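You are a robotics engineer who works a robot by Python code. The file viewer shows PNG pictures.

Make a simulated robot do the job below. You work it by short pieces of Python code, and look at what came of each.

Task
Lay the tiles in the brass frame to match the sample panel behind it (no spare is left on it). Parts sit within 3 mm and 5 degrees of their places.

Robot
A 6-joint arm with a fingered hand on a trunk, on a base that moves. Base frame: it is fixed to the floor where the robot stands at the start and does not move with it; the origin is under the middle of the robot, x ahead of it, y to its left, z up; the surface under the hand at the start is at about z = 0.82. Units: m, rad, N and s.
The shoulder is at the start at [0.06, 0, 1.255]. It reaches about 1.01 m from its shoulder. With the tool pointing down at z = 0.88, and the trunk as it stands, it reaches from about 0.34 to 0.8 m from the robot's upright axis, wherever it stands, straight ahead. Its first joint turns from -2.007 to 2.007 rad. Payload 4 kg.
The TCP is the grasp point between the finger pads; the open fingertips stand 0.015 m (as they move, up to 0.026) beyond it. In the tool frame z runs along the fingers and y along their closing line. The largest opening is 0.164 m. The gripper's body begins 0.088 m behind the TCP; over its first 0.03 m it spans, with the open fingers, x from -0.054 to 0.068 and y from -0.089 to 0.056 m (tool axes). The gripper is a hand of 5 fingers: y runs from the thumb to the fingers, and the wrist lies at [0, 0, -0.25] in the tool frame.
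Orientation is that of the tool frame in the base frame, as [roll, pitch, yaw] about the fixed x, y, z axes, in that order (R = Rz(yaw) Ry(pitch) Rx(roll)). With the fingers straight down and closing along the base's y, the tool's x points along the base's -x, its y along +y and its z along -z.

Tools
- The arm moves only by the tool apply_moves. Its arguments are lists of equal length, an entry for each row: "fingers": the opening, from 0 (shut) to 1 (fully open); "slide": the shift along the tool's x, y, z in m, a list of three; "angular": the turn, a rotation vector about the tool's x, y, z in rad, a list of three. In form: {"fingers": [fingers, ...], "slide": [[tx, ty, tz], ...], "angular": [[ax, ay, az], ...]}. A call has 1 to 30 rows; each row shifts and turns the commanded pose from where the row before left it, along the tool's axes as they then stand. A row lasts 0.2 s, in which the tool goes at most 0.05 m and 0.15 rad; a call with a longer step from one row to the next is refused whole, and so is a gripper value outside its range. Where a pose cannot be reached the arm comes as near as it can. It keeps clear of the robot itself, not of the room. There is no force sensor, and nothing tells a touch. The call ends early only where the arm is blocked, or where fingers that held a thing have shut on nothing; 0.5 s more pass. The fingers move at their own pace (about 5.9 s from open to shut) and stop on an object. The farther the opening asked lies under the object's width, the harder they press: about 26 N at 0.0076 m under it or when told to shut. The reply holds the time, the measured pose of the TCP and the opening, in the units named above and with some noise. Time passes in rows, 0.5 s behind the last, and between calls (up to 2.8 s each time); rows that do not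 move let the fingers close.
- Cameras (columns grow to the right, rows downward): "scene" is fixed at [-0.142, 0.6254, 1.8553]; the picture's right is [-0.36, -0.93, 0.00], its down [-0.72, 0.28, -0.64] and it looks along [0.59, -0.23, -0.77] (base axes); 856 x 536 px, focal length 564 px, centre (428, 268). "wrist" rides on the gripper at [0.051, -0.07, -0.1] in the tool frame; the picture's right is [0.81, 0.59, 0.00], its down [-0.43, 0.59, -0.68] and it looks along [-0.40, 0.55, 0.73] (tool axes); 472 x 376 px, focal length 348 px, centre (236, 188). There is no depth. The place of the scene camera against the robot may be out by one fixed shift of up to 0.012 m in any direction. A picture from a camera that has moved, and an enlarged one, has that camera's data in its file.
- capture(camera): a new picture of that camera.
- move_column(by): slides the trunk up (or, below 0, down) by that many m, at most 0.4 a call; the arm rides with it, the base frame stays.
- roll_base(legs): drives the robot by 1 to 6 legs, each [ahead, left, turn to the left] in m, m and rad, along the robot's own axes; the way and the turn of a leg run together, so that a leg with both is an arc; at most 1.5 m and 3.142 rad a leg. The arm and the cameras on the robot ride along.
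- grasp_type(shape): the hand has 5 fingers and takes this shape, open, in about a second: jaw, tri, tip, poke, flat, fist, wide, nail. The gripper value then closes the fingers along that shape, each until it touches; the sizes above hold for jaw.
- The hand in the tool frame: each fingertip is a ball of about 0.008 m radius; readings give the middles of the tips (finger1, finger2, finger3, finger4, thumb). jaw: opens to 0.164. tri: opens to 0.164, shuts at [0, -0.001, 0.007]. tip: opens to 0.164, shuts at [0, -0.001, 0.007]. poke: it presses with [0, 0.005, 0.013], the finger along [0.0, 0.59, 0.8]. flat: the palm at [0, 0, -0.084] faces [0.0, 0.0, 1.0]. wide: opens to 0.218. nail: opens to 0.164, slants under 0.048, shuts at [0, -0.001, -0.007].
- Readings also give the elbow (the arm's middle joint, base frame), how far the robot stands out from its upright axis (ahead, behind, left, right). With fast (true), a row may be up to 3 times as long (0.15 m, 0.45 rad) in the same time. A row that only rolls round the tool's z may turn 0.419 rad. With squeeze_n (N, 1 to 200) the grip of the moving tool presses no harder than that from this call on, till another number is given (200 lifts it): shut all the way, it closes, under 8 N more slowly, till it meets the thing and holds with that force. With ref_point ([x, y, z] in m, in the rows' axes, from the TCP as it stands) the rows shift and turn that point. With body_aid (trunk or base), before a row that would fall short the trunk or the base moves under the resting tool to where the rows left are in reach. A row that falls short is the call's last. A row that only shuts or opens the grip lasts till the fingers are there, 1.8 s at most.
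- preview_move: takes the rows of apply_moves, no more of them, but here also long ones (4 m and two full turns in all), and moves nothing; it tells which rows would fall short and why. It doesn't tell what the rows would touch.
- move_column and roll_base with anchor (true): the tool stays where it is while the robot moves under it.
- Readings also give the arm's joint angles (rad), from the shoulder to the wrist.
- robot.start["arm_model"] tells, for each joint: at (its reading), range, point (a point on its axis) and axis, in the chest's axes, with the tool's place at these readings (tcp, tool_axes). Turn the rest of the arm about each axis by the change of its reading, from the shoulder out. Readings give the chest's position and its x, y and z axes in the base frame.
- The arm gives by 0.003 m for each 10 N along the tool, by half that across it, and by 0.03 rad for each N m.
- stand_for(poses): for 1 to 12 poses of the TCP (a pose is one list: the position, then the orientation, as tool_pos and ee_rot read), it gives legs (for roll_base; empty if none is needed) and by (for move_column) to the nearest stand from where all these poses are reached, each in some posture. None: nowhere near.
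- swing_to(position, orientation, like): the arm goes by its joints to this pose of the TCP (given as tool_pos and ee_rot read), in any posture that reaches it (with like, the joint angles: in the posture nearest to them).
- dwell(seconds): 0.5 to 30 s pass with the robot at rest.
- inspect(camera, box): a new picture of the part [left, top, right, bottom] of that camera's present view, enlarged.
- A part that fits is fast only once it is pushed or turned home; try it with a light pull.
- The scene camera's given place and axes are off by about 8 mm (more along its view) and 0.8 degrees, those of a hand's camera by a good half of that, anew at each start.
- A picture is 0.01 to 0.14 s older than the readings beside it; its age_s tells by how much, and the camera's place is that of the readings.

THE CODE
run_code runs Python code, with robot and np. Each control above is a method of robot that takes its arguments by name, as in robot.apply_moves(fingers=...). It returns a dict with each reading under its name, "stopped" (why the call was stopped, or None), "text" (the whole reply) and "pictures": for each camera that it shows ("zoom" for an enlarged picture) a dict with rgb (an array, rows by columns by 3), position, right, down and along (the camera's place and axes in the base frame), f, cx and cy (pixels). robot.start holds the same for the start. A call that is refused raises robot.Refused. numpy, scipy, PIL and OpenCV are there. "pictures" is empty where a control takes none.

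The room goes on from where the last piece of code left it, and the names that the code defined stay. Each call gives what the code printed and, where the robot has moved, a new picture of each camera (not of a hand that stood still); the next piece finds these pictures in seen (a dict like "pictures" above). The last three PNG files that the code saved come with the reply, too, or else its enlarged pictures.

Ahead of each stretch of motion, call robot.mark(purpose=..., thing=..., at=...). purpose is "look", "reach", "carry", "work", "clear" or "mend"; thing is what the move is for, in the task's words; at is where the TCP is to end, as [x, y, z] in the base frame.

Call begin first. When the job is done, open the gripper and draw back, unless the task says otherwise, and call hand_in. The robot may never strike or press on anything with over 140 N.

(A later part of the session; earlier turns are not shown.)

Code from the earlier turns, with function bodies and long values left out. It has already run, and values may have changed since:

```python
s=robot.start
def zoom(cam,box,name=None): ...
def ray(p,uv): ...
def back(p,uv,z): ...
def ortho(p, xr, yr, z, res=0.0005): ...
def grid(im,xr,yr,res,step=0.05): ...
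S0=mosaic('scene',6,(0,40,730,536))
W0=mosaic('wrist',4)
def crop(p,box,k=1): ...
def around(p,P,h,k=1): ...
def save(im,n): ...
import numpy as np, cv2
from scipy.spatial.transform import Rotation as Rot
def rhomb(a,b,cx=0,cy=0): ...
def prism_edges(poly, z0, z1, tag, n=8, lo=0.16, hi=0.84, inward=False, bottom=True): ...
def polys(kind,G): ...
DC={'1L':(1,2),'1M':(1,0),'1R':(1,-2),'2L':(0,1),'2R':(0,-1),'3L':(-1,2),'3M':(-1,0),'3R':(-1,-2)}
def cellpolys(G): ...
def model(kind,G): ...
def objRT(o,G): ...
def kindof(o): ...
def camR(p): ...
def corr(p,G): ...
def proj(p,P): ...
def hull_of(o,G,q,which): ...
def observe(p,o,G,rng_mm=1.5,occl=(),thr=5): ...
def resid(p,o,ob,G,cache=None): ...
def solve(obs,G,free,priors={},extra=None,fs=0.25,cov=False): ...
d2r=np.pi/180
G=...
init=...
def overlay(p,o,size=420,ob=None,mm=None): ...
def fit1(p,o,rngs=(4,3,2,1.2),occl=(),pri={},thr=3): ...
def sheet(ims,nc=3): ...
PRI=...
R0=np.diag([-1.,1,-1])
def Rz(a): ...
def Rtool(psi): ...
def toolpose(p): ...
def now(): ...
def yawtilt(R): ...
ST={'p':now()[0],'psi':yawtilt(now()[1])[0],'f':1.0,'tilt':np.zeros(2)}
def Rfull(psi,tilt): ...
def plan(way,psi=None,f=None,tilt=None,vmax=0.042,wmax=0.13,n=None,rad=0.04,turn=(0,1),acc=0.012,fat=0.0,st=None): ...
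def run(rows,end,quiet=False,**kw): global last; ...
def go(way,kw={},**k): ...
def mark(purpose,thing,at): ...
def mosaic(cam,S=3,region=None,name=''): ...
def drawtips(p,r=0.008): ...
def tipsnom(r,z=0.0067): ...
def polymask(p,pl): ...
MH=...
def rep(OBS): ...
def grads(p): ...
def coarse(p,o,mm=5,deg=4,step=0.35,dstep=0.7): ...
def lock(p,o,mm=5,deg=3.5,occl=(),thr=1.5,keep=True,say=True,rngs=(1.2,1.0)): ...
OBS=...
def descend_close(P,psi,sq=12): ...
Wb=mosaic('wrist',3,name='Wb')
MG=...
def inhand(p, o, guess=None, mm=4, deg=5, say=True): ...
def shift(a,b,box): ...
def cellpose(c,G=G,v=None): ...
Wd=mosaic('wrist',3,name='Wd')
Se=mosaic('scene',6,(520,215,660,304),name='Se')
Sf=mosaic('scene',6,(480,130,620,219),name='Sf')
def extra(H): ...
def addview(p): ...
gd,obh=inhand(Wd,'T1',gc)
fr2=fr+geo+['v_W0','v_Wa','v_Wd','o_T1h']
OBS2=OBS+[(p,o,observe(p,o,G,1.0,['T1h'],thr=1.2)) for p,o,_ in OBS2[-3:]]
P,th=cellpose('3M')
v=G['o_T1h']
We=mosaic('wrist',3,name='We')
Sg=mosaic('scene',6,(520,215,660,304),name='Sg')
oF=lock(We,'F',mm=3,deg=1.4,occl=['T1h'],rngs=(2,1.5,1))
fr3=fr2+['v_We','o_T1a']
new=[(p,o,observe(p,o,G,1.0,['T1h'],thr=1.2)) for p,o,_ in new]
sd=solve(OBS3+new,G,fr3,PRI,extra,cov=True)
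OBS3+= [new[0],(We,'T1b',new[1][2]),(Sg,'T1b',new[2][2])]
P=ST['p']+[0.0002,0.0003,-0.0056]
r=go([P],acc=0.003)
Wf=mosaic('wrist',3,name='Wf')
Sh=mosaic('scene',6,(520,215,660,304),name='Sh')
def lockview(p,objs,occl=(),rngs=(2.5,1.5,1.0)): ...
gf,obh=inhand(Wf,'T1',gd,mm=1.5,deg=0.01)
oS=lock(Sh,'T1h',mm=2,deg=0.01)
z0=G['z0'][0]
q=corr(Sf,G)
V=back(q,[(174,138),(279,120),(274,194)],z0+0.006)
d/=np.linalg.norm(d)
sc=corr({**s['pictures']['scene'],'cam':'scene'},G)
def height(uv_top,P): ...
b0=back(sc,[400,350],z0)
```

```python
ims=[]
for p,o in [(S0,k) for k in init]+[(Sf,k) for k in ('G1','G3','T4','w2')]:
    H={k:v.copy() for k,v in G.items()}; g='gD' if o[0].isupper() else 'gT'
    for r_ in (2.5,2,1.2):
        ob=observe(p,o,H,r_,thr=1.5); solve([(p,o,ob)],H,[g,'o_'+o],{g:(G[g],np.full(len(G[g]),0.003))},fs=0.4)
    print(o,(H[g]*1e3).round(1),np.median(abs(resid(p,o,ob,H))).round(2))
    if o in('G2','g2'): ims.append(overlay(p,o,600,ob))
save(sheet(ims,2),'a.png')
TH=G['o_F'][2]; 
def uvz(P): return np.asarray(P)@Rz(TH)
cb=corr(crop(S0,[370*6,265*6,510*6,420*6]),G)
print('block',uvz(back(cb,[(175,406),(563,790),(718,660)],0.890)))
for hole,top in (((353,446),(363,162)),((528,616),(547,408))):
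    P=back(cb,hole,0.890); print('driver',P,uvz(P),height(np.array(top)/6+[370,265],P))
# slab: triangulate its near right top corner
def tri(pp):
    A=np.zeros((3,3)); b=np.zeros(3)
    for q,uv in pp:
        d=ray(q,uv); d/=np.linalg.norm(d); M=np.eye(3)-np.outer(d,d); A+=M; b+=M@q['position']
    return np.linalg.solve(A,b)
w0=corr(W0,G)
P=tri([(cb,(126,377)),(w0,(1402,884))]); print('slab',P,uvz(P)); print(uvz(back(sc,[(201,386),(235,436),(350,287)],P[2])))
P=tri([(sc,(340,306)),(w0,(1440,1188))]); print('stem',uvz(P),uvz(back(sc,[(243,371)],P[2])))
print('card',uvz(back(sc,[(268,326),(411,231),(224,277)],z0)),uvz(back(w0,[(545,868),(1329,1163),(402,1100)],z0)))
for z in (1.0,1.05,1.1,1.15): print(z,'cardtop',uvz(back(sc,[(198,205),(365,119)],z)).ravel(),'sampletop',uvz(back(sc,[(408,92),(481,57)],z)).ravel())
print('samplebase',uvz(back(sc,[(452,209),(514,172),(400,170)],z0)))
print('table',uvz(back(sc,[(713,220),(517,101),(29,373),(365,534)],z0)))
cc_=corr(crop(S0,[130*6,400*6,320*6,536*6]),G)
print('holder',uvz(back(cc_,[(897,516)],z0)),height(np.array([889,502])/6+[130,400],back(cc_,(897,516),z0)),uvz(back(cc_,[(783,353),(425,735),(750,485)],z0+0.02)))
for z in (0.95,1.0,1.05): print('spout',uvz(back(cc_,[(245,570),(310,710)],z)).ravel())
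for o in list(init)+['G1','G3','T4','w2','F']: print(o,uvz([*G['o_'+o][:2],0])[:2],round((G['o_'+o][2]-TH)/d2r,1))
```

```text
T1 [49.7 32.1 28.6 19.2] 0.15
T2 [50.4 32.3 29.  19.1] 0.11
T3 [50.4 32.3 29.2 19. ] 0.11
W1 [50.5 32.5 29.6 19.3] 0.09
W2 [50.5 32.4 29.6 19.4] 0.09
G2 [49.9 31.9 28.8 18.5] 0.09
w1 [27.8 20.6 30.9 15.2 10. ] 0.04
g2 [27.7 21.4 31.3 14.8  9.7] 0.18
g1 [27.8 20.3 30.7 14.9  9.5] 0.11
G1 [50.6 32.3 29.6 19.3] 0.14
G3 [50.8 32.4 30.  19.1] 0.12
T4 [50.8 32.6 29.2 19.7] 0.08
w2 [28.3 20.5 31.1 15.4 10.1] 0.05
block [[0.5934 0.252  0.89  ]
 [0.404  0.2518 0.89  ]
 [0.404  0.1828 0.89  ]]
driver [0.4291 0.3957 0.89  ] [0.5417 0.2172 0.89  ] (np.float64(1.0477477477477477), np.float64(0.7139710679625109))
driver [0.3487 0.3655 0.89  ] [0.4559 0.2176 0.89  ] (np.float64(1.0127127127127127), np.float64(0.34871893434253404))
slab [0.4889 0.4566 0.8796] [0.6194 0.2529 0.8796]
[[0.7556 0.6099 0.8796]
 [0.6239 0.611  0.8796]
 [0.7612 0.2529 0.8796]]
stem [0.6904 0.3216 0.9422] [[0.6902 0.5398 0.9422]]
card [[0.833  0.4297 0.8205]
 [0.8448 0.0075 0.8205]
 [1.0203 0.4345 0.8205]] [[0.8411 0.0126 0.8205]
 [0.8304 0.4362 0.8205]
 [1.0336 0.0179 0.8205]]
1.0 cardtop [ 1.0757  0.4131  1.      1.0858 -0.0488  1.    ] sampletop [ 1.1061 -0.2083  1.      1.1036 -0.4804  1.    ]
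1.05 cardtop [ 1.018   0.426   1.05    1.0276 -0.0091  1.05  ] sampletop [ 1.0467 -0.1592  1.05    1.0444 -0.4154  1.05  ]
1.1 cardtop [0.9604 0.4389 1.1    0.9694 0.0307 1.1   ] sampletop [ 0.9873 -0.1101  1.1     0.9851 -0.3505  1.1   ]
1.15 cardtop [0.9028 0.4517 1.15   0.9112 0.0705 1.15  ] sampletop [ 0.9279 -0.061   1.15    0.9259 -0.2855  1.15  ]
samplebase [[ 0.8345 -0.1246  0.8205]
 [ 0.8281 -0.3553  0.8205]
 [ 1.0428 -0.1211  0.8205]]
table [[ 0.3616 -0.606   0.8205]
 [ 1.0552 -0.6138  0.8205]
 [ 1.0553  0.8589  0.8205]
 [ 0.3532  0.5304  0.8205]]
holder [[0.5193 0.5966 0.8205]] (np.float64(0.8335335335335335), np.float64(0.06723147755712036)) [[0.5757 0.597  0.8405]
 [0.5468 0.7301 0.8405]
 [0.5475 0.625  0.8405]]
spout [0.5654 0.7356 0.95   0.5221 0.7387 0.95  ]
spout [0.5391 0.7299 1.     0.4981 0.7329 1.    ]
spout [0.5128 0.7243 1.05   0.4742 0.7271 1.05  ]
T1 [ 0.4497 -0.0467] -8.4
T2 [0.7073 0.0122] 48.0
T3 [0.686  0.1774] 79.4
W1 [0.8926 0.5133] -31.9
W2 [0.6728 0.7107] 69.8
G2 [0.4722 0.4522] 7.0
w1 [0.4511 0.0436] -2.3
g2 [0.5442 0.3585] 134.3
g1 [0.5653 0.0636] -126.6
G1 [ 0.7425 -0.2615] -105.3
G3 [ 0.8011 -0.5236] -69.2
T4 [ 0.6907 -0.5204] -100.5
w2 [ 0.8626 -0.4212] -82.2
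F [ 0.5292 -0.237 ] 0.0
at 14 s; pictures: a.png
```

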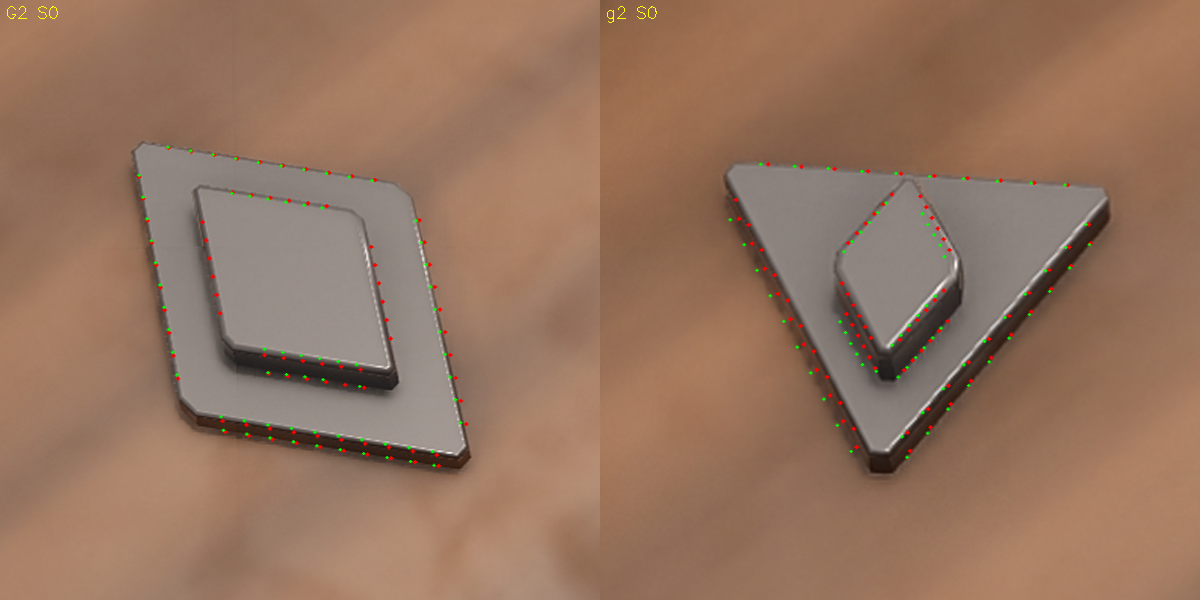

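```python
BOX={'block':(.402,.596,.18,.254,.82,.891),'yellow':(.517,.566,.193,.247,.89,1.052),'red':(.438,.474,.2,.236,.89,1.016),'slab':(.618,.762,.251,.613,.82,.881),
 'st1':(.677,.703,.309,.335,.88,.945),'st2':(.677,.703,.418,.444,.88,.93),'st3':(.677,.703,.527,.553,.88,.945),'sbase':(.828,1.045,-.358,-.12,.82,.84),
 'holder':(.518,.578,.595,.77,.82,.86),'spout':(.42,.567,.71,.752,.82,1.04),'wallR':(-1,2,-.9,-.625,0,3),'wallB':(1.06,1.3,-1,2,0,3),'wallL':(-1,2,.875,1.2,0,3),
 'washer':(.73,.785,-.145,-.09,.82,.832),'cross':(.46,.55,-.475,-.385,.82,.85)}
def obsdist(P):
    U=uvz(P); out={}
    for k,b in BOX.items():
        lo=np.array(b[0::2]); hi=np.array(b[1::2]); out[k]=np.linalg.norm(np.maximum(0,np.maximum(lo-U,U-hi)),axis=1)
    for k,(u0,z0_,u1,z1,v0,v1) in {'card':(.83,.82,.972,1.095,.005,.438),'sample':(.835,.84,.985,1.105,-.358,-.115)}.items():
        n=np.array([-(z1-z0_),u1-u0]); n/=np.linalg.norm(n); d=np.maximum(0,(U[:,0]-u0)*n[0]+(U[:,2]-z0_)*n[1])
        out[k]=np.sqrt(d**2+np.maximum(0,np.maximum(v0-U[:,1],U[:,1]-v1))**2+np.maximum(0,U[:,2]-z1)**2)
    return out
def handpts(shape,rt=0.034,tile=False):
    S=[]
    def seg(a,pts,r):
        for (r0,z0_),(r1,z1) in zip(pts[:-1],pts[1:]):
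            for t in np.linspace(0,1,6): rr=r0+(r1-r0)*t; S.append([rr*np.cos(a*d2r),rr*np.sin(a*d2r),z0_+(z1-z0_)*t,r])
    for a in (54,126,-90,-18,198):
        if shape=='tri' and a in(-18,198): seg(a,[(.046,-.092),(.085,-.055),(.118,-.009)],.011); seg(a,[(.118,-.009),(.10,.0035)],.009)
        else: seg(a,[(.046,-.092),(.052+rt*.3,-.045),(rt+.014,-.014),(rt,.007)],.011)
    for a in range(0,360,30): seg(a,[(.04,-.1),(.03,-.14),(.03,-.3)],.02)
    seg(-54,[(.04,-.135),(.095,-.112)],.02)
    if tile:
        for a in range(0,360,30): seg(a,[(0,.019),(.047,.019)],.003)
    return np.array(S)
def clear_at(p,R,S):
    d=obsdist(S[:,:3]@R.T+p); m={k:(v-S[:,3]).min() for k,v in d.items()}; k=min(m,key=m.get); return round(m[k],4),k
def clear_rows(rows,S,st=None):
    st=st or ST; p=st['p'].copy(); R=Rfull(st['psi'],st['tilt']); best=(9,)
    for i,(sl,an) in enumerate(zip(rows['slide'],rows['angular'])):
        for t in (0.5,1): best=min(best,clear_at(p+R@np.array(sl)*t,R@Rot.from_rotvec(np.array(an)*t).as_matrix(),S)+(i,))
        p=p+R@np.array(sl); R=R@Rot.from_rotvec(an).as_matrix()
    return best
for o in ('T2','g1','w1','G1','G2','T3','g2','W1','W2','T4','w2'):
    x,y,th=G['o_'+o]; print(o,[(sh,round(((th/d2r+k)+270)%360-270),clear_at(np.array([x,y,0.842]),Rtool(th+k*d2r),handpts(sh,0.04 if o[0].isupper() else 0.028))) for sh in ('tri','jaw') for k in (0,180)])
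mark('clear','teal diamond tile',ST['p']+[0,0,0.05])
r=go([ST['p']],f=0.052/0.164); print(r['fingertips'],r['tool_pos'])
```

```text
T2 [('tri', 69, (np.float64(0.0214), 'card')), ('tri', -111, (np.float64(0.045), 'washer')), ('jaw', 69, (np.float64(0.0592), 'washer')), ('jaw', -111, (np.float64(0.045), 'washer'))]
g1 [('tri', -106, (np.float64(-0.0028), 'block')), ('tri', 74, (np.float64(0.0477), 'block')), ('jaw', -106, (np.float64(0.0187), 'yellow')), ('jaw', 74, (np.float64(0.0477), 'block'))]
w1 [('tri', 19, (np.float64(0.0752), 'block')), ('tri', -161, (np.float64(0.0552), 'yellow')), ('jaw', 19, (np.float64(0.0752), 'block')), ('jaw', -161, (np.float64(0.0552), 'yellow'))]
G1 [('tri', -84, (np.float64(0.0059), 'washer')), ('tri', -264, (np.float64(0.0125), 'sbase')), ('jaw', -84, (np.float64(0.0275), 'sbase')), ('jaw', -264, (np.float64(0.026), 'sbase'))]
G2 [('tri', 28, (np.float64(0.019), 'slab')), ('tri', -152, (np.float64(0.0278), 'slab')), ('jaw', 28, (np.float64(0.0722), 'slab')), ('jaw', -152, (np.float64(0.077), 'slab'))]
T3 [('tri', -260, (np.float64(-0.011), 'slab')), ('tri', -80, (np.float64(-0.011), 'slab')), ('jaw', -260, (np.float64(0.0074), 'slab')), ('jaw', -80, (np.float64(0.0008), 'slab'))]
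g2 [('tri', -205, (np.float64(-0.011), 'slab')), ('tri', -25, (np.float64(-0.0105), 'block')), ('jaw', -205, (np.float64(0.0102), 'slab')), ('jaw', -25, (np.float64(0.0043), 'slab'))]
W1 [('tri', -11, (np.float64(-0.011), 'card')), ('tri', -191, (np.float64(0.0005), 'card')), ('jaw', -11, (np.float64(0.0106), 'card')), ('jaw', -191, (np.float64(0.0005), 'card'))]
W2 [('tri', -269, (np.float64(-0.011), 'slab')), ('tri', -89, (np.float64(0.0063), 'slab')), ('jaw', -269, (np.float64(0.0232), 'slab')), ('jaw', -89, (np.float64(0.0301), 'holder'))]
T4 [('tri', -80, (np.float64(-0.0101), 'wallR')), ('tri', -260, (np.float64(-0.011), 'wallR')), ('jaw', -80, (np.float64(0.0373), 'wallR')), ('jaw', -260, (np.float64(0.0156), 'wallR'))]
w2 [('tri', -61, (np.float64(-0.0002), 'sbase')), ('tri', -241, (np.float64(-0.011), 'sample')), ('jaw', -61, (np.float64(0.0092), 'sample')), ('jaw', -241, (np.float64(-0.0073), 'sample'))]
rows 1 t 14.5 stopped None pos [ 0.5265 -0.0536  0.8539] err mm [-2.1 -1.9  1.6] rot err deg [ 0.03 -0.03  0.13] open 0.0529
[[0.1108, -0.0364, -0.0091], [0.0203, 0.0276, 0.0065], [-0.0202, 0.0277, 0.0061], [-0.1109, -0.0358, -0.0092], [0.0, -0.0341, 0.0069]] [0.528, -0.0521, 0.8536]
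at 15 s; pictures: scene, wrist
```

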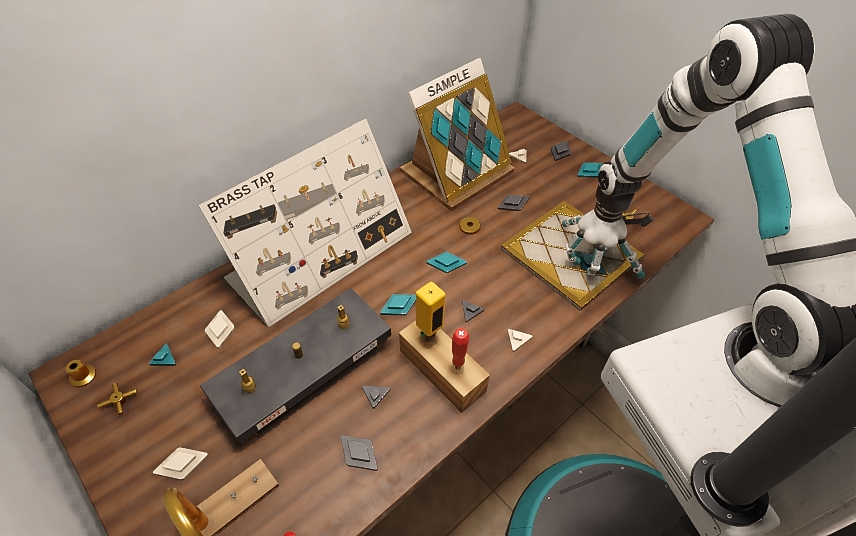

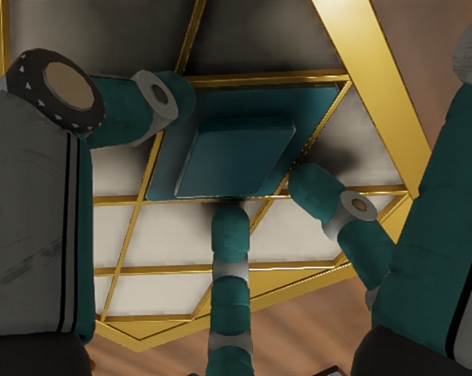

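```python
def reach(o,thing,psi,f,zt=0.895,zh=0.868,via=[],shape='tri',dry=False,**k):
    x,y,th=G['o_'+o]; p0=ST['p']
    rows,end=plan([[p0[0],p0[1],zt]]+via+[[x,y,zt],[x,y,zh]],psi=psi,f=f,**{'turn':(0.08,0.92),'fat':0.06,'rad':0.04,**k})
    c=clear_rows(rows,handpts(shape,0.008+0.082*max(f,ST['f']))); print('clearance',c,len(rows['slide']),robot.preview_move(**{k:v[:30] for k,v in rows.items()})['text'].split('\n')[0])
    if dry: return
    assert c[0]>0.004
    mark('reach',thing,[x,y,0.842]); return run(rows,end)
NV=[0]
def wview(mask=None,S=3):
    NV[0]+=1; p=mosaic('wrist',S,name='W%d_'%NV[0]); addview(p)
    if mask is not None: p['mask']=polymask(p,mask)
    return p
def sview(P):
    u,v=proj(corr({**s['pictures']['scene'],'cam':'scene'},G),P); NV[0]+=1
    u=np.clip(u,71,785); v=np.clip(v,45,491)
    return mosaic('scene',6,(u-70,v-44,u+70,v+44),name='S%d_'%NV[0])
def truetool(p):
    H=dict(G); H['c_wrist']=np.zeros(6); return toolpose(corr(p,H))
def hover_look(o,mask=None,others=()):
    p=wview(mask); ob=[lock(p,o,3.5,2.1)]; solve(ob,G,['v_'+p['name']],PRI,fs=1)
    ob=lockview(p,[o]+list(others),rngs=(1.5,1.0)); T,R=truetool(p)
    print('true tool',T,'minus cmd mm',((T-ST['p'])*1e3).round(1),'read-cmd',((np.array(last['tool_pos'])-ST['p'])*1e3).round(1))
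    return p,ob,T
r=reach('T2','teal diamond tile',G['o_T2'][2],0.052/0.164)
p,ob,T=hover_look('T2',MH); OBS3+=ob; fr3.append('v_'+p['name'])
Sx=sview(cellpose('3M')[0]); P,th=cellpose('3M'); G['o_T1p']=np.array([P[0],P[1],th]); o_=lock(Sx,'T1p',1.5,1.4)
save(np.hstack([overlay(p,'T2',600,ob[0][2]),overlay(Sx,'T1p',600)]),'a.png')
```

```text
clearance (np.float64(0.0334), 'card', 12) 13 every row is in reach
rows 13 t 17.5 stopped None pos [0.6556 0.262  0.8698] err mm [-1.2 -0.9  1.8] rot err deg [0.39 0.18 0.28] open 0.0525
W1_ T2 62 0.127 shift [-1.14  0.94 -0.03]
W1_/T2:57:0.13
true tool [0.6566 0.2612 0.8697] minus cmd mm [-0.2 -1.7  1.7] read-cmd [-0.1 -0.3  1.7]
S2_ T1p 87 0.099 shift [ 0.08 -0.3   0.1 ]
at 18 s; pictures: scene, wrist, a.png
```

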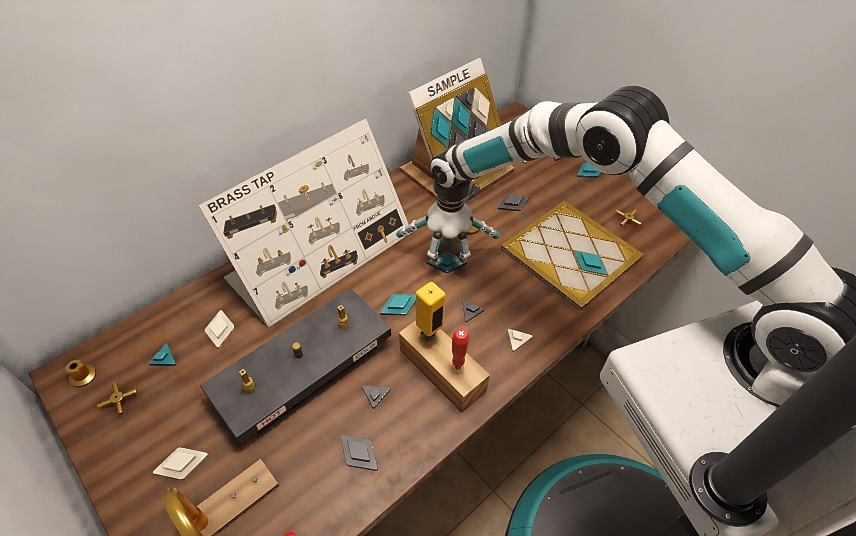

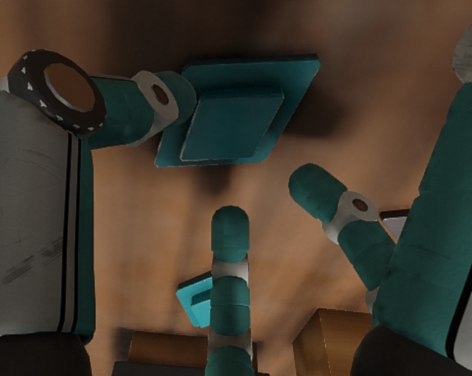

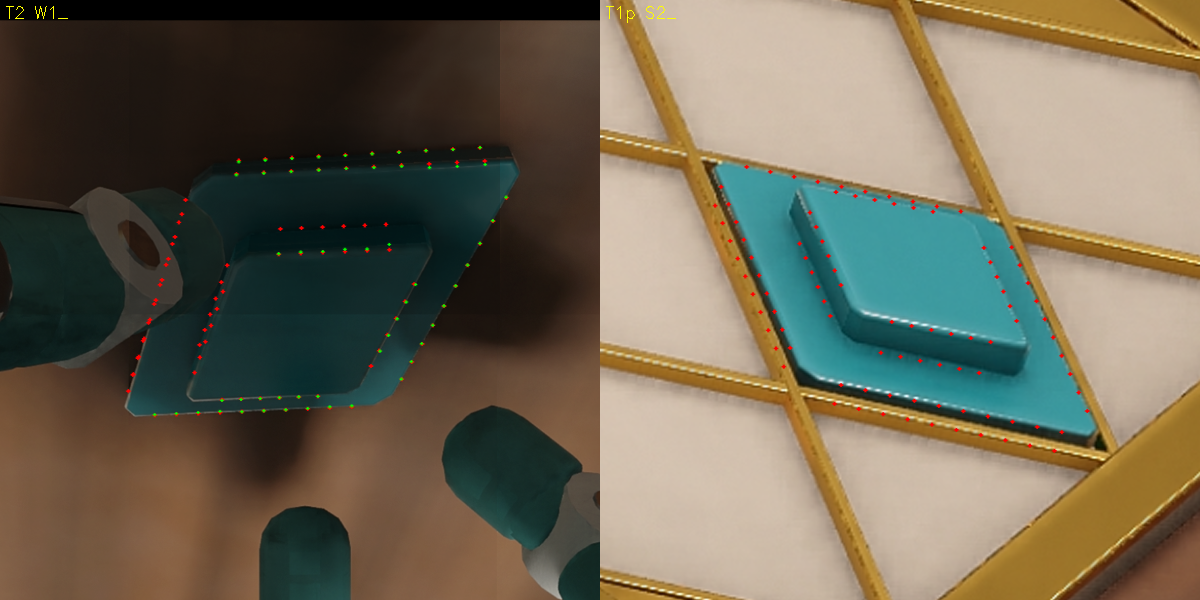

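```python
def grip(o,thing,T,h=0.0225,off=(0,-0.0008),fclose=0.0,sq=12,psi=None):
    x,y,th=G['o_'+o]; psi=ST['psi'] if psi is None else psi
    P=np.array([x,y,G['z0'][0]+h])+Rtool(psi)@[off[0],off[1],0]
    ST['p']=T.copy(); mark('reach',thing,P)
    rows,end=plan([P],psi=psi,acc=0.006)
    rows['fingers'].append(fclose); rows['slide'].append([0,0,0]); rows['angular'].append([0,0,0]); end['f']=fclose
    r=run(rows,end,squeeze_n=sq); ft=np.array(r['fingertips']); print('tips r',(np.hypot(ft[:,0],ft[:,1])*1e3).round(1),'z',ft[:,2]*1e3,r['tool_pos'])
    R=Rfull(ST['psi'],ST['tilt']); return (R.T@Rz(th),R.T@(np.array([x,y,G['z0'][0]])-P))
g0=grip('T2','teal diamond tile',T,fclose=0.028/0.164)
p=wview(MG); g1_,ob=inhand(p,'T2',g0,2.5,2.1); save(p['rgb'][150:800,300:1150],'a.png')
for i in (1,2,4): print((g1_[0].T@(np.array(last['fingertips'][i])-g1_[1])*1e3).round(1))
```

```text
rows 6 t 20.1 stopped None pos [0.6591 0.2628 0.8419] err mm [ 1.6  0.2 -1.1] rot err deg [0.23 0.12 0.24] open 0.0404
tips r [108.5  30.1  29.2 109.5  28.2] z [-3.1  7.3  7.6 -3.   7.6] [0.6587, 0.2635, 0.8421]
in hand T2 58 0.116 T mm [ 0.2   1.62 22.2 ] rot [-0.31 -0.24 -0.78] world [ 0.6575  0.2633  1.1916  0.8197 -0.0019 -0.0072]
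[-18.1  22.1  15.1]
[17.1 22.2 14.6]
[  1.1 -29.9  14.4]
at 20 s; pictures: scene, wrist, a.png
```

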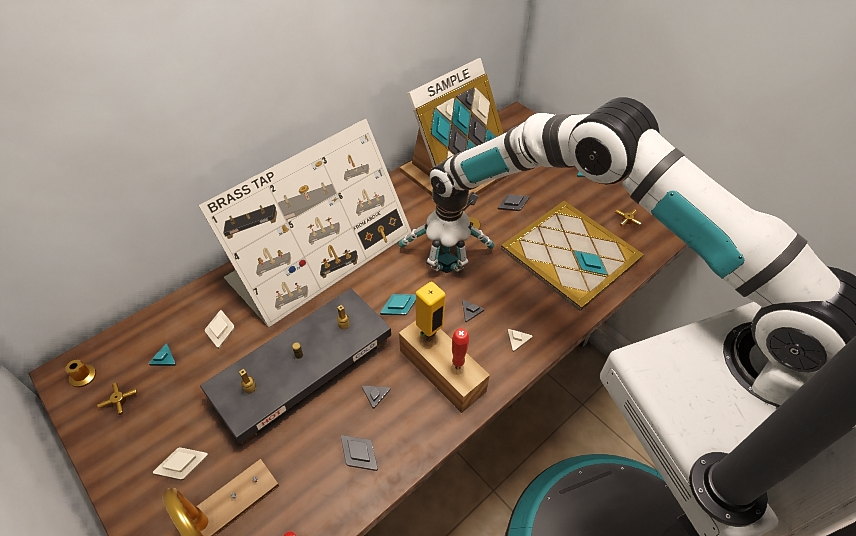

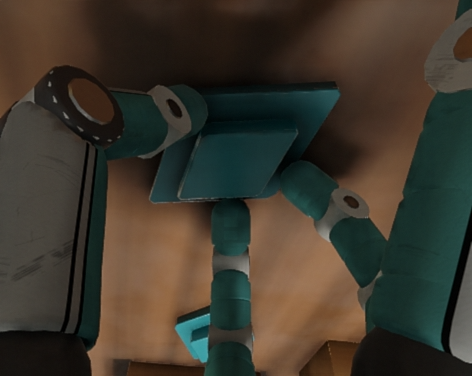

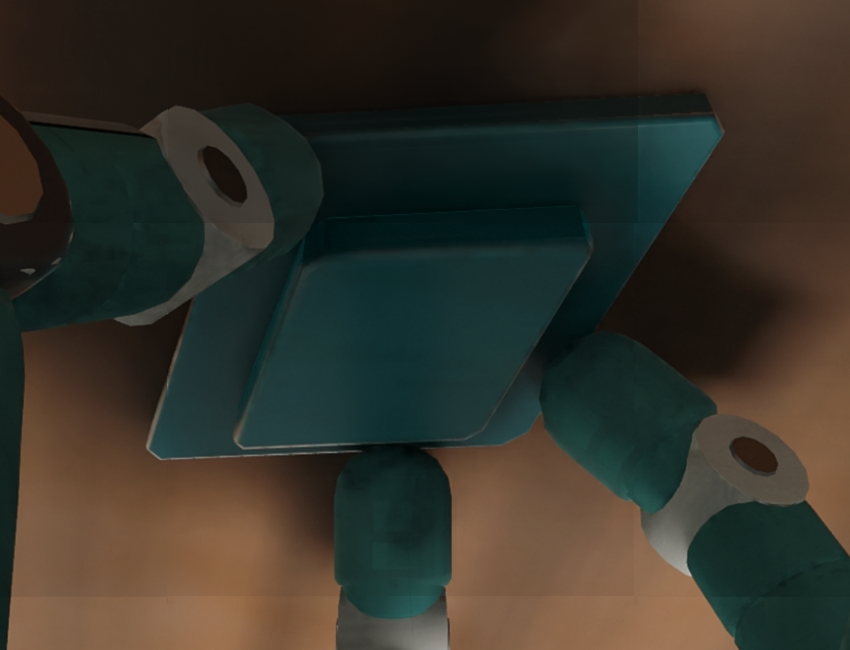

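```python
PLACED=['T1p']; lock(Sx,'T1p',1.5,1.4,keep=False)
def wrap(a,per=2*np.pi): return (a+per/2)%per-per/2
def placepose(c,g,psi_near):
    P,th=cellpose(c); a=Rot.from_matrix(R0@g[0]).as_euler('xyz')[2]   # tile yaw = psi + a
    psi=psi_near+wrap(th-a-psi_near,np.pi if c in DC else 2*np.pi)
    return P-Rtool(psi)@g[1],psi
def carry(c,thing,g,psi_near=None,zt=0.89,via=[],shape='tri',dry=False,hov=0.010,zt2=None,**k):
    P,psi=placepose(c,g,ST['psi'] if psi_near is None else psi_near); p0=ST['p']
    rows,end=plan([[p0[0],p0[1],zt]]+via+[[P[0],P[1],zt2 or zt],P+[0,0,hov]],psi=psi,**{'turn':(0.08,0.92),'rad':0.03,'acc':0.009,'tilt':(0,0),**k})
    cl=clear_rows(rows,handpts(shape,0.03,True)); print('clearance',cl,len(rows['slide']),'psi',psi/d2r,robot.preview_move(**{k:v[:30] for k,v in rows.items()})['text'].split('\n')[0])
    if dry: return
    assert cl[0]>0.003
    mark('carry',thing,P); return run(rows,end)
def place_look(o,c,g,mask,mm=2):
    p=wview(mask); q=sview(ST['p']-[0,0,0.015]); h=o+'h'
    g,obh=inhand(p,o,g,mm,2.1)
    oc=[h]+PLACED
    ob=lockview(p,['F'],oc,rngs=(3,2.5,1.5)); 
    for r_ in (1.2,1.0):
        ob=[(p,'F',observe(p,'F',G,r_,oc,thr=2))]+[(p,x,toponly(x,observe(p,x,G,r_,oc,thr=2))) for x in PLACED]; solve(ob,G,['v_'+p['name']],PRI)
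    rep(ob)
    T,R=truetool(p); Rw=R@g[0]; Tw=T+R@g[1]; e=Rot.from_matrix(Rw).as_euler('xyz'); v0=np.array([Tw[0],Tw[1],e[2],Tw[2],e[0],e[1]]); G['o_'+h]=v0.copy()
    P,th=cellpose(c); per=np.pi if c in DC else 2*np.pi
    print('wrist only d',((P-v0[[0,1,3]])*1e3).round(2),round(wrap(th-v0[2],per)/d2r,2))
    oS=lock(q,h,1.5,1.4); new=[(p,h,obh),oS]; pr={'o_'+h:(v0,np.array([.002,.002,.03,.001,.02,.02]))}
    solve(new,G,['o_'+h],pr,fs=0.6); new=[(a,b,observe(a,b,G,1.0,thr=1.2)) for a,b,_ in new]; solve(new,G,['o_'+h],pr); rep(new)
    v=G['o_'+h]; d=P-v[[0,1,3]]; da=wrap(th-v[2],per); print('both d',(d*1e3).round(2),round(da/d2r,2),'tilt',(v[4:]/d2r).round(2),'tool-cmd',((T-ST['p'])*1e3).round(1))
    save(np.hstack([overlay(a,b,600,x) for a,b,x in new]),'a.png')
    G['o_'+o+'a']=v.copy(); KEEP.append((ob+[(a,o+'a',x) for a,b,x in new],['v_'+p['name'],'o_'+o+'a']))
    return d,da,g
KEEP=[]
r=carry('1L','teal diamond tile',g1_); print(r['fingertips'])
d,da,g2_=place_look('T2','1L',g1_,MG)
```

```text
S2_ T1p 87 0.099 shift [ 0.08 -0.3   0.1 ]
clearance (np.float64(0.0223), 'card', 0) 13 psi 21.61470475864737 every row is in reach
rows 13 t 23.0 stopped None pos [0.6059 0.0515 0.8613] err mm [-0.3  1.5 -2.4] rot err deg [-0.02  0.07  0.12] open 0.0401
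[[0.0987, -0.0314, 0.0013], [0.0181, 0.0241, 0.0073], [-0.0171, 0.0237, 0.0076], [-0.0983, -0.0322, 0.0009], [-0.0004, -0.0282, 0.0076]]
in hand T2 55 0.108 T mm [ 0.29  1.83 22.58] rot [-0.42 -0.8  -0.52] world [ 0.6049  0.0531  0.3703  0.8388 -0.0072 -0.0126]
W4_/F:34:0.31
Traceback (most recent call last):
  File "code28", line 34, in <module>
    d,da,g2_=place_look('T2','1L',g1_,MG)
             ~~~~~~~~~~^^^^^^^^^^^^^^^^^^
  File "code28", line 21, in place_look
    ob=[(p,'F',observe(p,'F',G,r_,oc,thr=2))]+[(p,x,toponly(x,observe(p,x,G,r_,oc,thr=2))) for x in PLACED]; solve(ob,G,['v_'+p['name']],PRI)
                                                    ^^^^^^^
NameError: name 'toponly' is not defined
at 23 s; pictures: scene, wrist, 234_zoom.png, 235_zoom.png, 237_zoom.png
```

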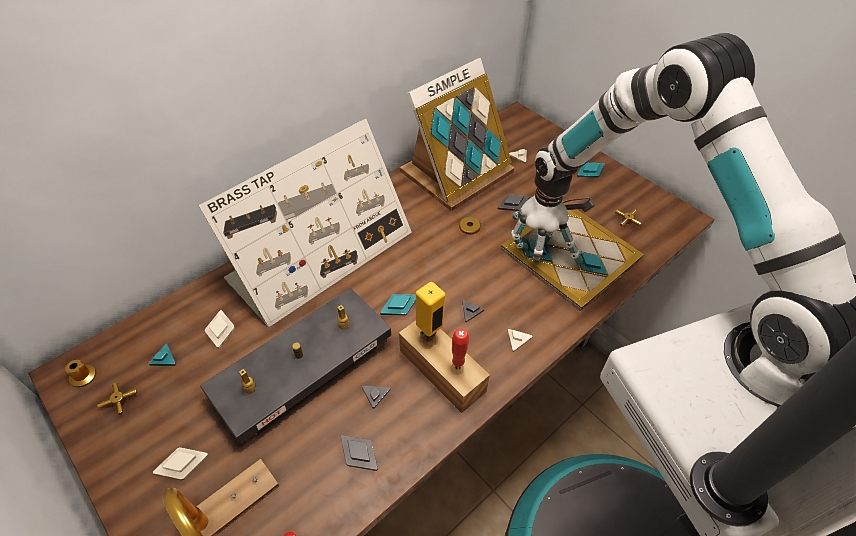

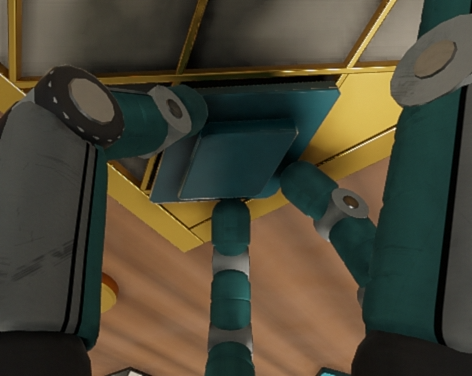

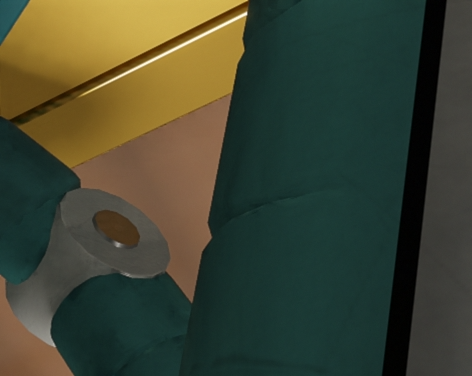

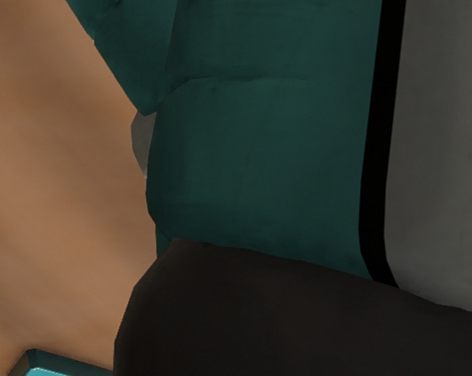

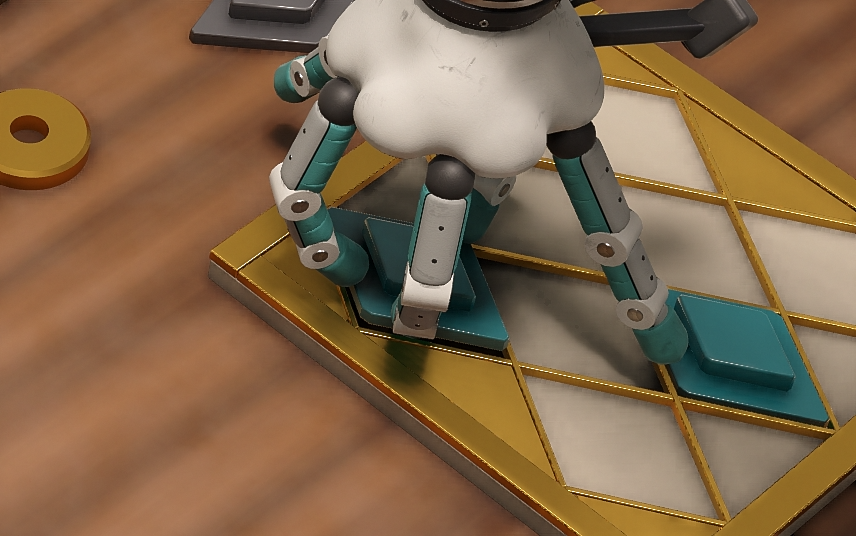

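```python
def toponly(o,ob):
    E=model(kindof(o),G)[ob[:,0].astype(int)]; return ob[~((E[:,9]>0)&(E[:,10]==0))]
d,da,g2_=place_look('T2','1L',g1_,MG); print(last['tool_pos'],ST['p'])
pp,_,ob=KEEP[-1][0][0]; 
def drawobs(obs):
    im=obs[0][0]['rgb'].copy()
    for p,o,ob in obs:
        if p is not obs[0][0]: continue
        R,T=objRT(o,G); U=proj(corr(p,G),model(kindof(o),G)[ob[:,0].astype(int),:3]@R.T+T)
        for x,y in zip(U,ob[:,1:3]):
            cv2.circle(im,tuple((x*16).astype(int).tolist()),36,(255,0,0),-1,cv2.LINE_AA,4); cv2.circle(im,tuple((y*16).astype(int).tolist()),24,(0,0,255) if o=='F' else (0,255,0),-1,cv2.LINE_AA,4)
    return im
save(drawobs(KEEP[-1][0])[:850],'b.png')
```

```text
in hand T2 55 0.159 T mm [ 0.39  1.73 22.51] rot [-0.26 -0.98 -0.64] world [ 0.6049  0.053   0.3682  0.8388 -0.0043 -0.0159]
W6_/F:34:0.29
W6_/F:34:0.08
wrist only d [ 1.   -0.25 -8.28] -0.27
S7_ T2h 64 0.241 shift [-0.19  0.44  0.43 -0.02  0.54  0.14]
W6_/T2h:56:0.15 S7_/T2h:67:0.30
both d [ 0.99 -0.52 -8.03] -0.49 tilt [ 0.11 -0.63] tool-cmd [-0.8  0.2 -1.4]
[0.6062, 0.051, 0.8606] [0.6062 0.05   0.8637]
at 23 s; pictures: a.png, b.png
```

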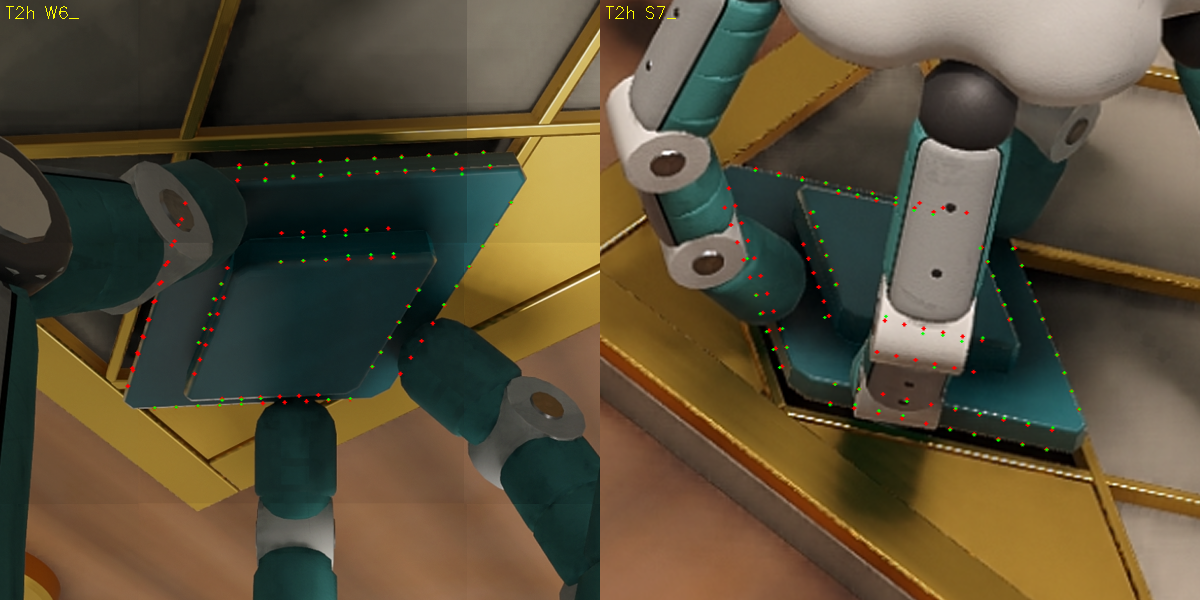

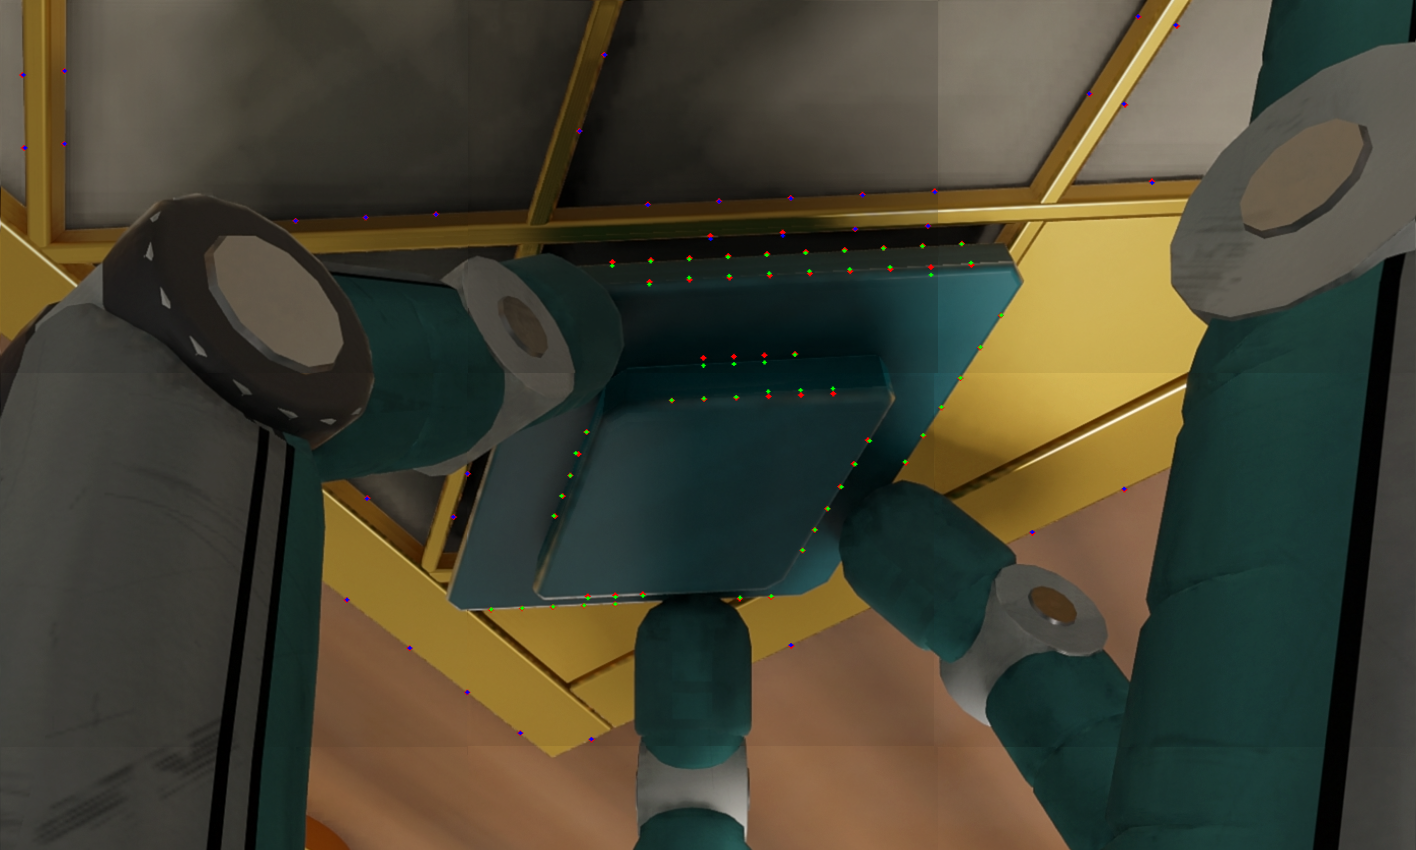

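```python
def lower(o,c,thing,d,da,g,mask,extra_dn=0.0002):
    R=Rfull(ST['psi'],ST['tilt']); R2=Rfull(ST['psi']+da,ST['tilt']); dz=d[2]-extra_dn; z1=min(-0.0005,(dz+0.0045)*0.55)
    steps=[np.array([d[0],d[1],z1]),np.array([0,0,(dz-z1)*0.55]),np.array([0,0,(dz-z1)*0.45])]
    rows=dict(fingers=[ST['f']]*3,slide=[(Q.T@x).tolist() for Q,x in zip((R,R2,R2),steps)],angular=[Rot.from_matrix(R.T@R2).as_rotvec().tolist(),[0,0,0],[0,0,0]])
    end=dict(p=ST['p']+sum(steps),psi=ST['psi']+da); mark('carry',thing,end['p']); r=run(rows,end); print(r['tool_pos'])
    return check_seat(o,c,g,mask)
def check_seat(o,c,g,mask):
    P,th=cellpose(c); p=wview(mask); q=sview(P); h=o+'h'; per=np.pi if c in DC else 2*np.pi
    def setpose():
        T,R=truetool(p); Rw=R@g[0]; Tw=T+R@g[1]; e=Rot.from_matrix(Rw).as_euler('xyz'); G['o_'+h]=np.array([Tw[0],Tw[1],e[2],Tw[2],e[0],e[1]])
    oc=[h]+PLACED
    for r_ in (3,2.5,1.5,1.0):
        setpose(); ob=[(p,'F',observe(p,'F',G,r_,oc,thr=2))]+[(p,x,toponly(x,observe(p,x,G,min(r_,2),oc,thr=2))) for x in PLACED]; solve(ob,G,['v_'+p['name']],PRI,fs=max(.25,r_/4))
    rep(ob); setpose(); v0=G['o_'+h].copy(); print('by hand pose: tile - cell',((v0[[0,1,3]]-P)*1e3).round(2),round(wrap(v0[2]-th,per)/d2r,2))
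    for r_ in (1.5,1.0):
        new=[(a,h,toponly(h,observe(a,h,G,r_,PLACED,thr=1.2))) for a in (p,q)]; solve(new,G,['o_'+h],{'o_'+h:(v0,np.array([.002,.002,.03,.001,.03,.03]))})
    v=G['o_'+h]; print('seen: tile - cell',((v[[0,1,3]]-P)*1e3).round(2),round(wrap(v[2]-th,per)/d2r,2),'tilt',(v[4:]/d2r).round(2))
    G['o_'+o+'p']=np.array([P[0],P[1],th])
    save(np.hstack([p['rgb'][150:750,320:1120],overlay(q,o+'p',600)]),'a.png')
    return v[[0,1,3]]-P
e=lower('T2','1L','teal diamond tile',d,-0.4*d2r,g2_,MG)
```

```text
rows 3 t 23.9 stopped None pos [0.6074 0.0513 0.8546] err mm [ 0.3  1.8 -0.9] rot err deg [-0.08  0.09  0.2 ] open 0.0401
[0.6074, 0.0518, 0.8544]
W8_/F:21:0.08
by hand pose: tile - cell [0.53 0.03 0.58] -0.08
seen: tile - cell [0.4  0.09 0.69] 0.33 tilt [-0.03 -0.02]
at 24 s; pictures: scene, wrist, a.png
```

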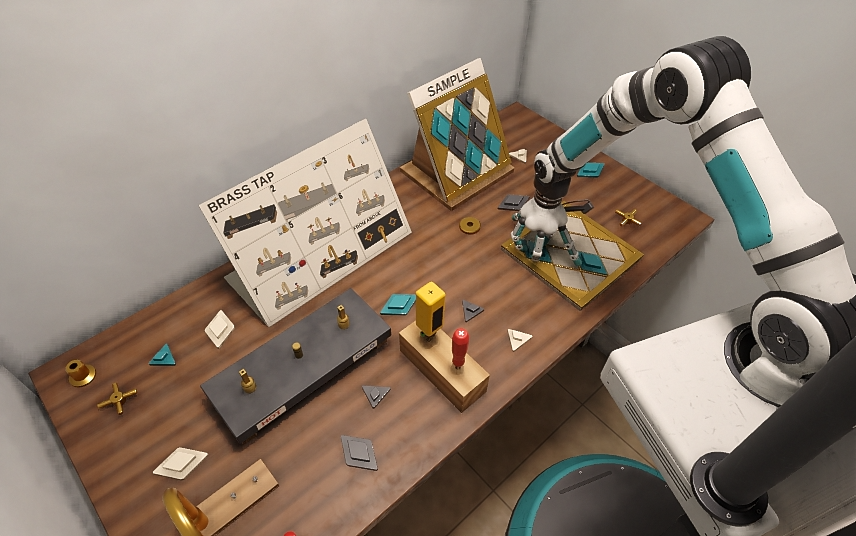

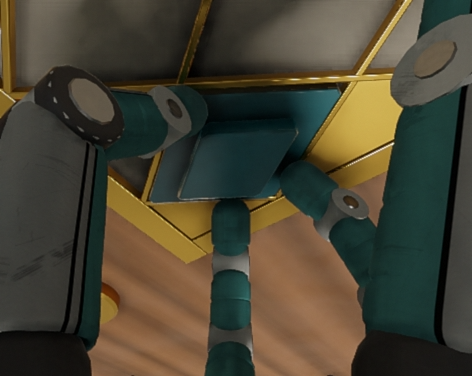

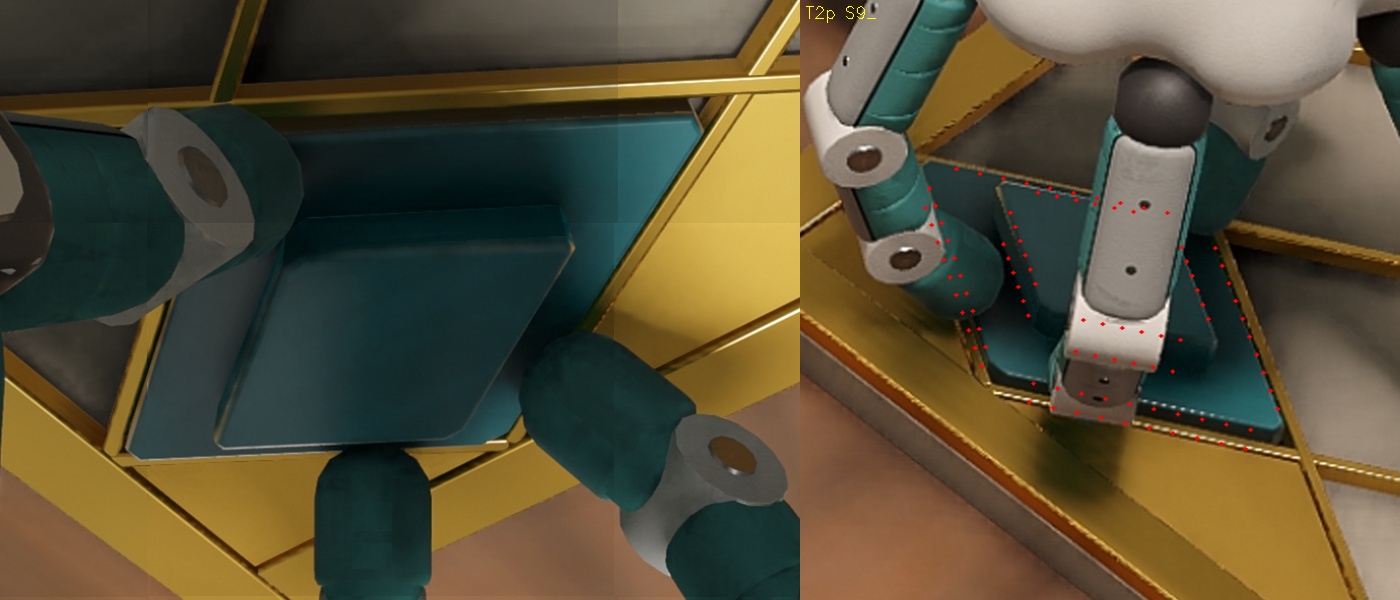

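```python
def release(o,thing,f):
    mark('clear',thing,ST['p']+[0,0,0.04]); r=go([ST['p']],f=f); PLACED.append(o+'p')
    ft=np.array(r['fingertips']); print('tips r',(np.hypot(ft[:,0],ft[:,1])*1e3).round(1)); return r
def verify(o,c):
    P,th=cellpose(c); q=sview(P); k=o+'p'; G['o_'+k]=np.array([P[0],P[1],th])
    for r_ in (1.8,1.2,1.0):
        ob=toponly(k,observe(q,k,G,r_,PLACED,thr=1.5)); solve([(q,k,ob)],G,['o_'+k],fs=0.3)
    print('laid',o,c,((G['o_'+k][:2]-P[:2])*1e3).round(2),round((G['o_'+k][2]-th)/d2r,2),np.median(abs(resid(q,k,ob,G))).round(2)); return overlay(q,k,600)
release('T2','teal diamond tile',0.049/0.164)
ST['p']=ST['p']+[0.0002,0.0015,-0.0015]
r=reach('g1','grey triangle tile',G['o_g1'][2]+np.pi,0.042/0.164,zh=0.864,fat=0.15)
p,ob,T=hover_look('g1',MH+MG[:3]); KEEP.append((ob,['v_'+p['name']]))
save(np.hstack([overlay(p,'g1',600,ob[0][2]),verify('T2','1L')]),'a.png')
```

```text
rows 1 t 25.0 stopped None pos [0.6076 0.0513 0.8551] err mm [ 0.4  1.8 -0.4] rot err deg [-0.08  0.05  0.2 ] open 0.0493
tips r [116.9  32.   31.5 117.4  32.5]
clearance (np.float64(0.0492), 'block', 11) 12 every row is in reach
rows 12 t 27.8 stopped None pos [0.504  0.2587 0.8627] err mm [-1.7 -1.8 -1.3] rot err deg [-0.16  0.1   0.07] open 0.0422
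W10_ g1 47 0.208 shift [-2.16 -0.42 -0.18]
W10_/g1:47:0.28
true tool [0.5056 0.2594 0.8621] minus cmd mm [-0.  -1.1 -1.9] read-cmd [-1.5 -0.6 -1.5]
laid T2 1L [ 0.91 -0.31] 0.13 0.12
at 28 s; pictures: scene, wrist, a.png
```

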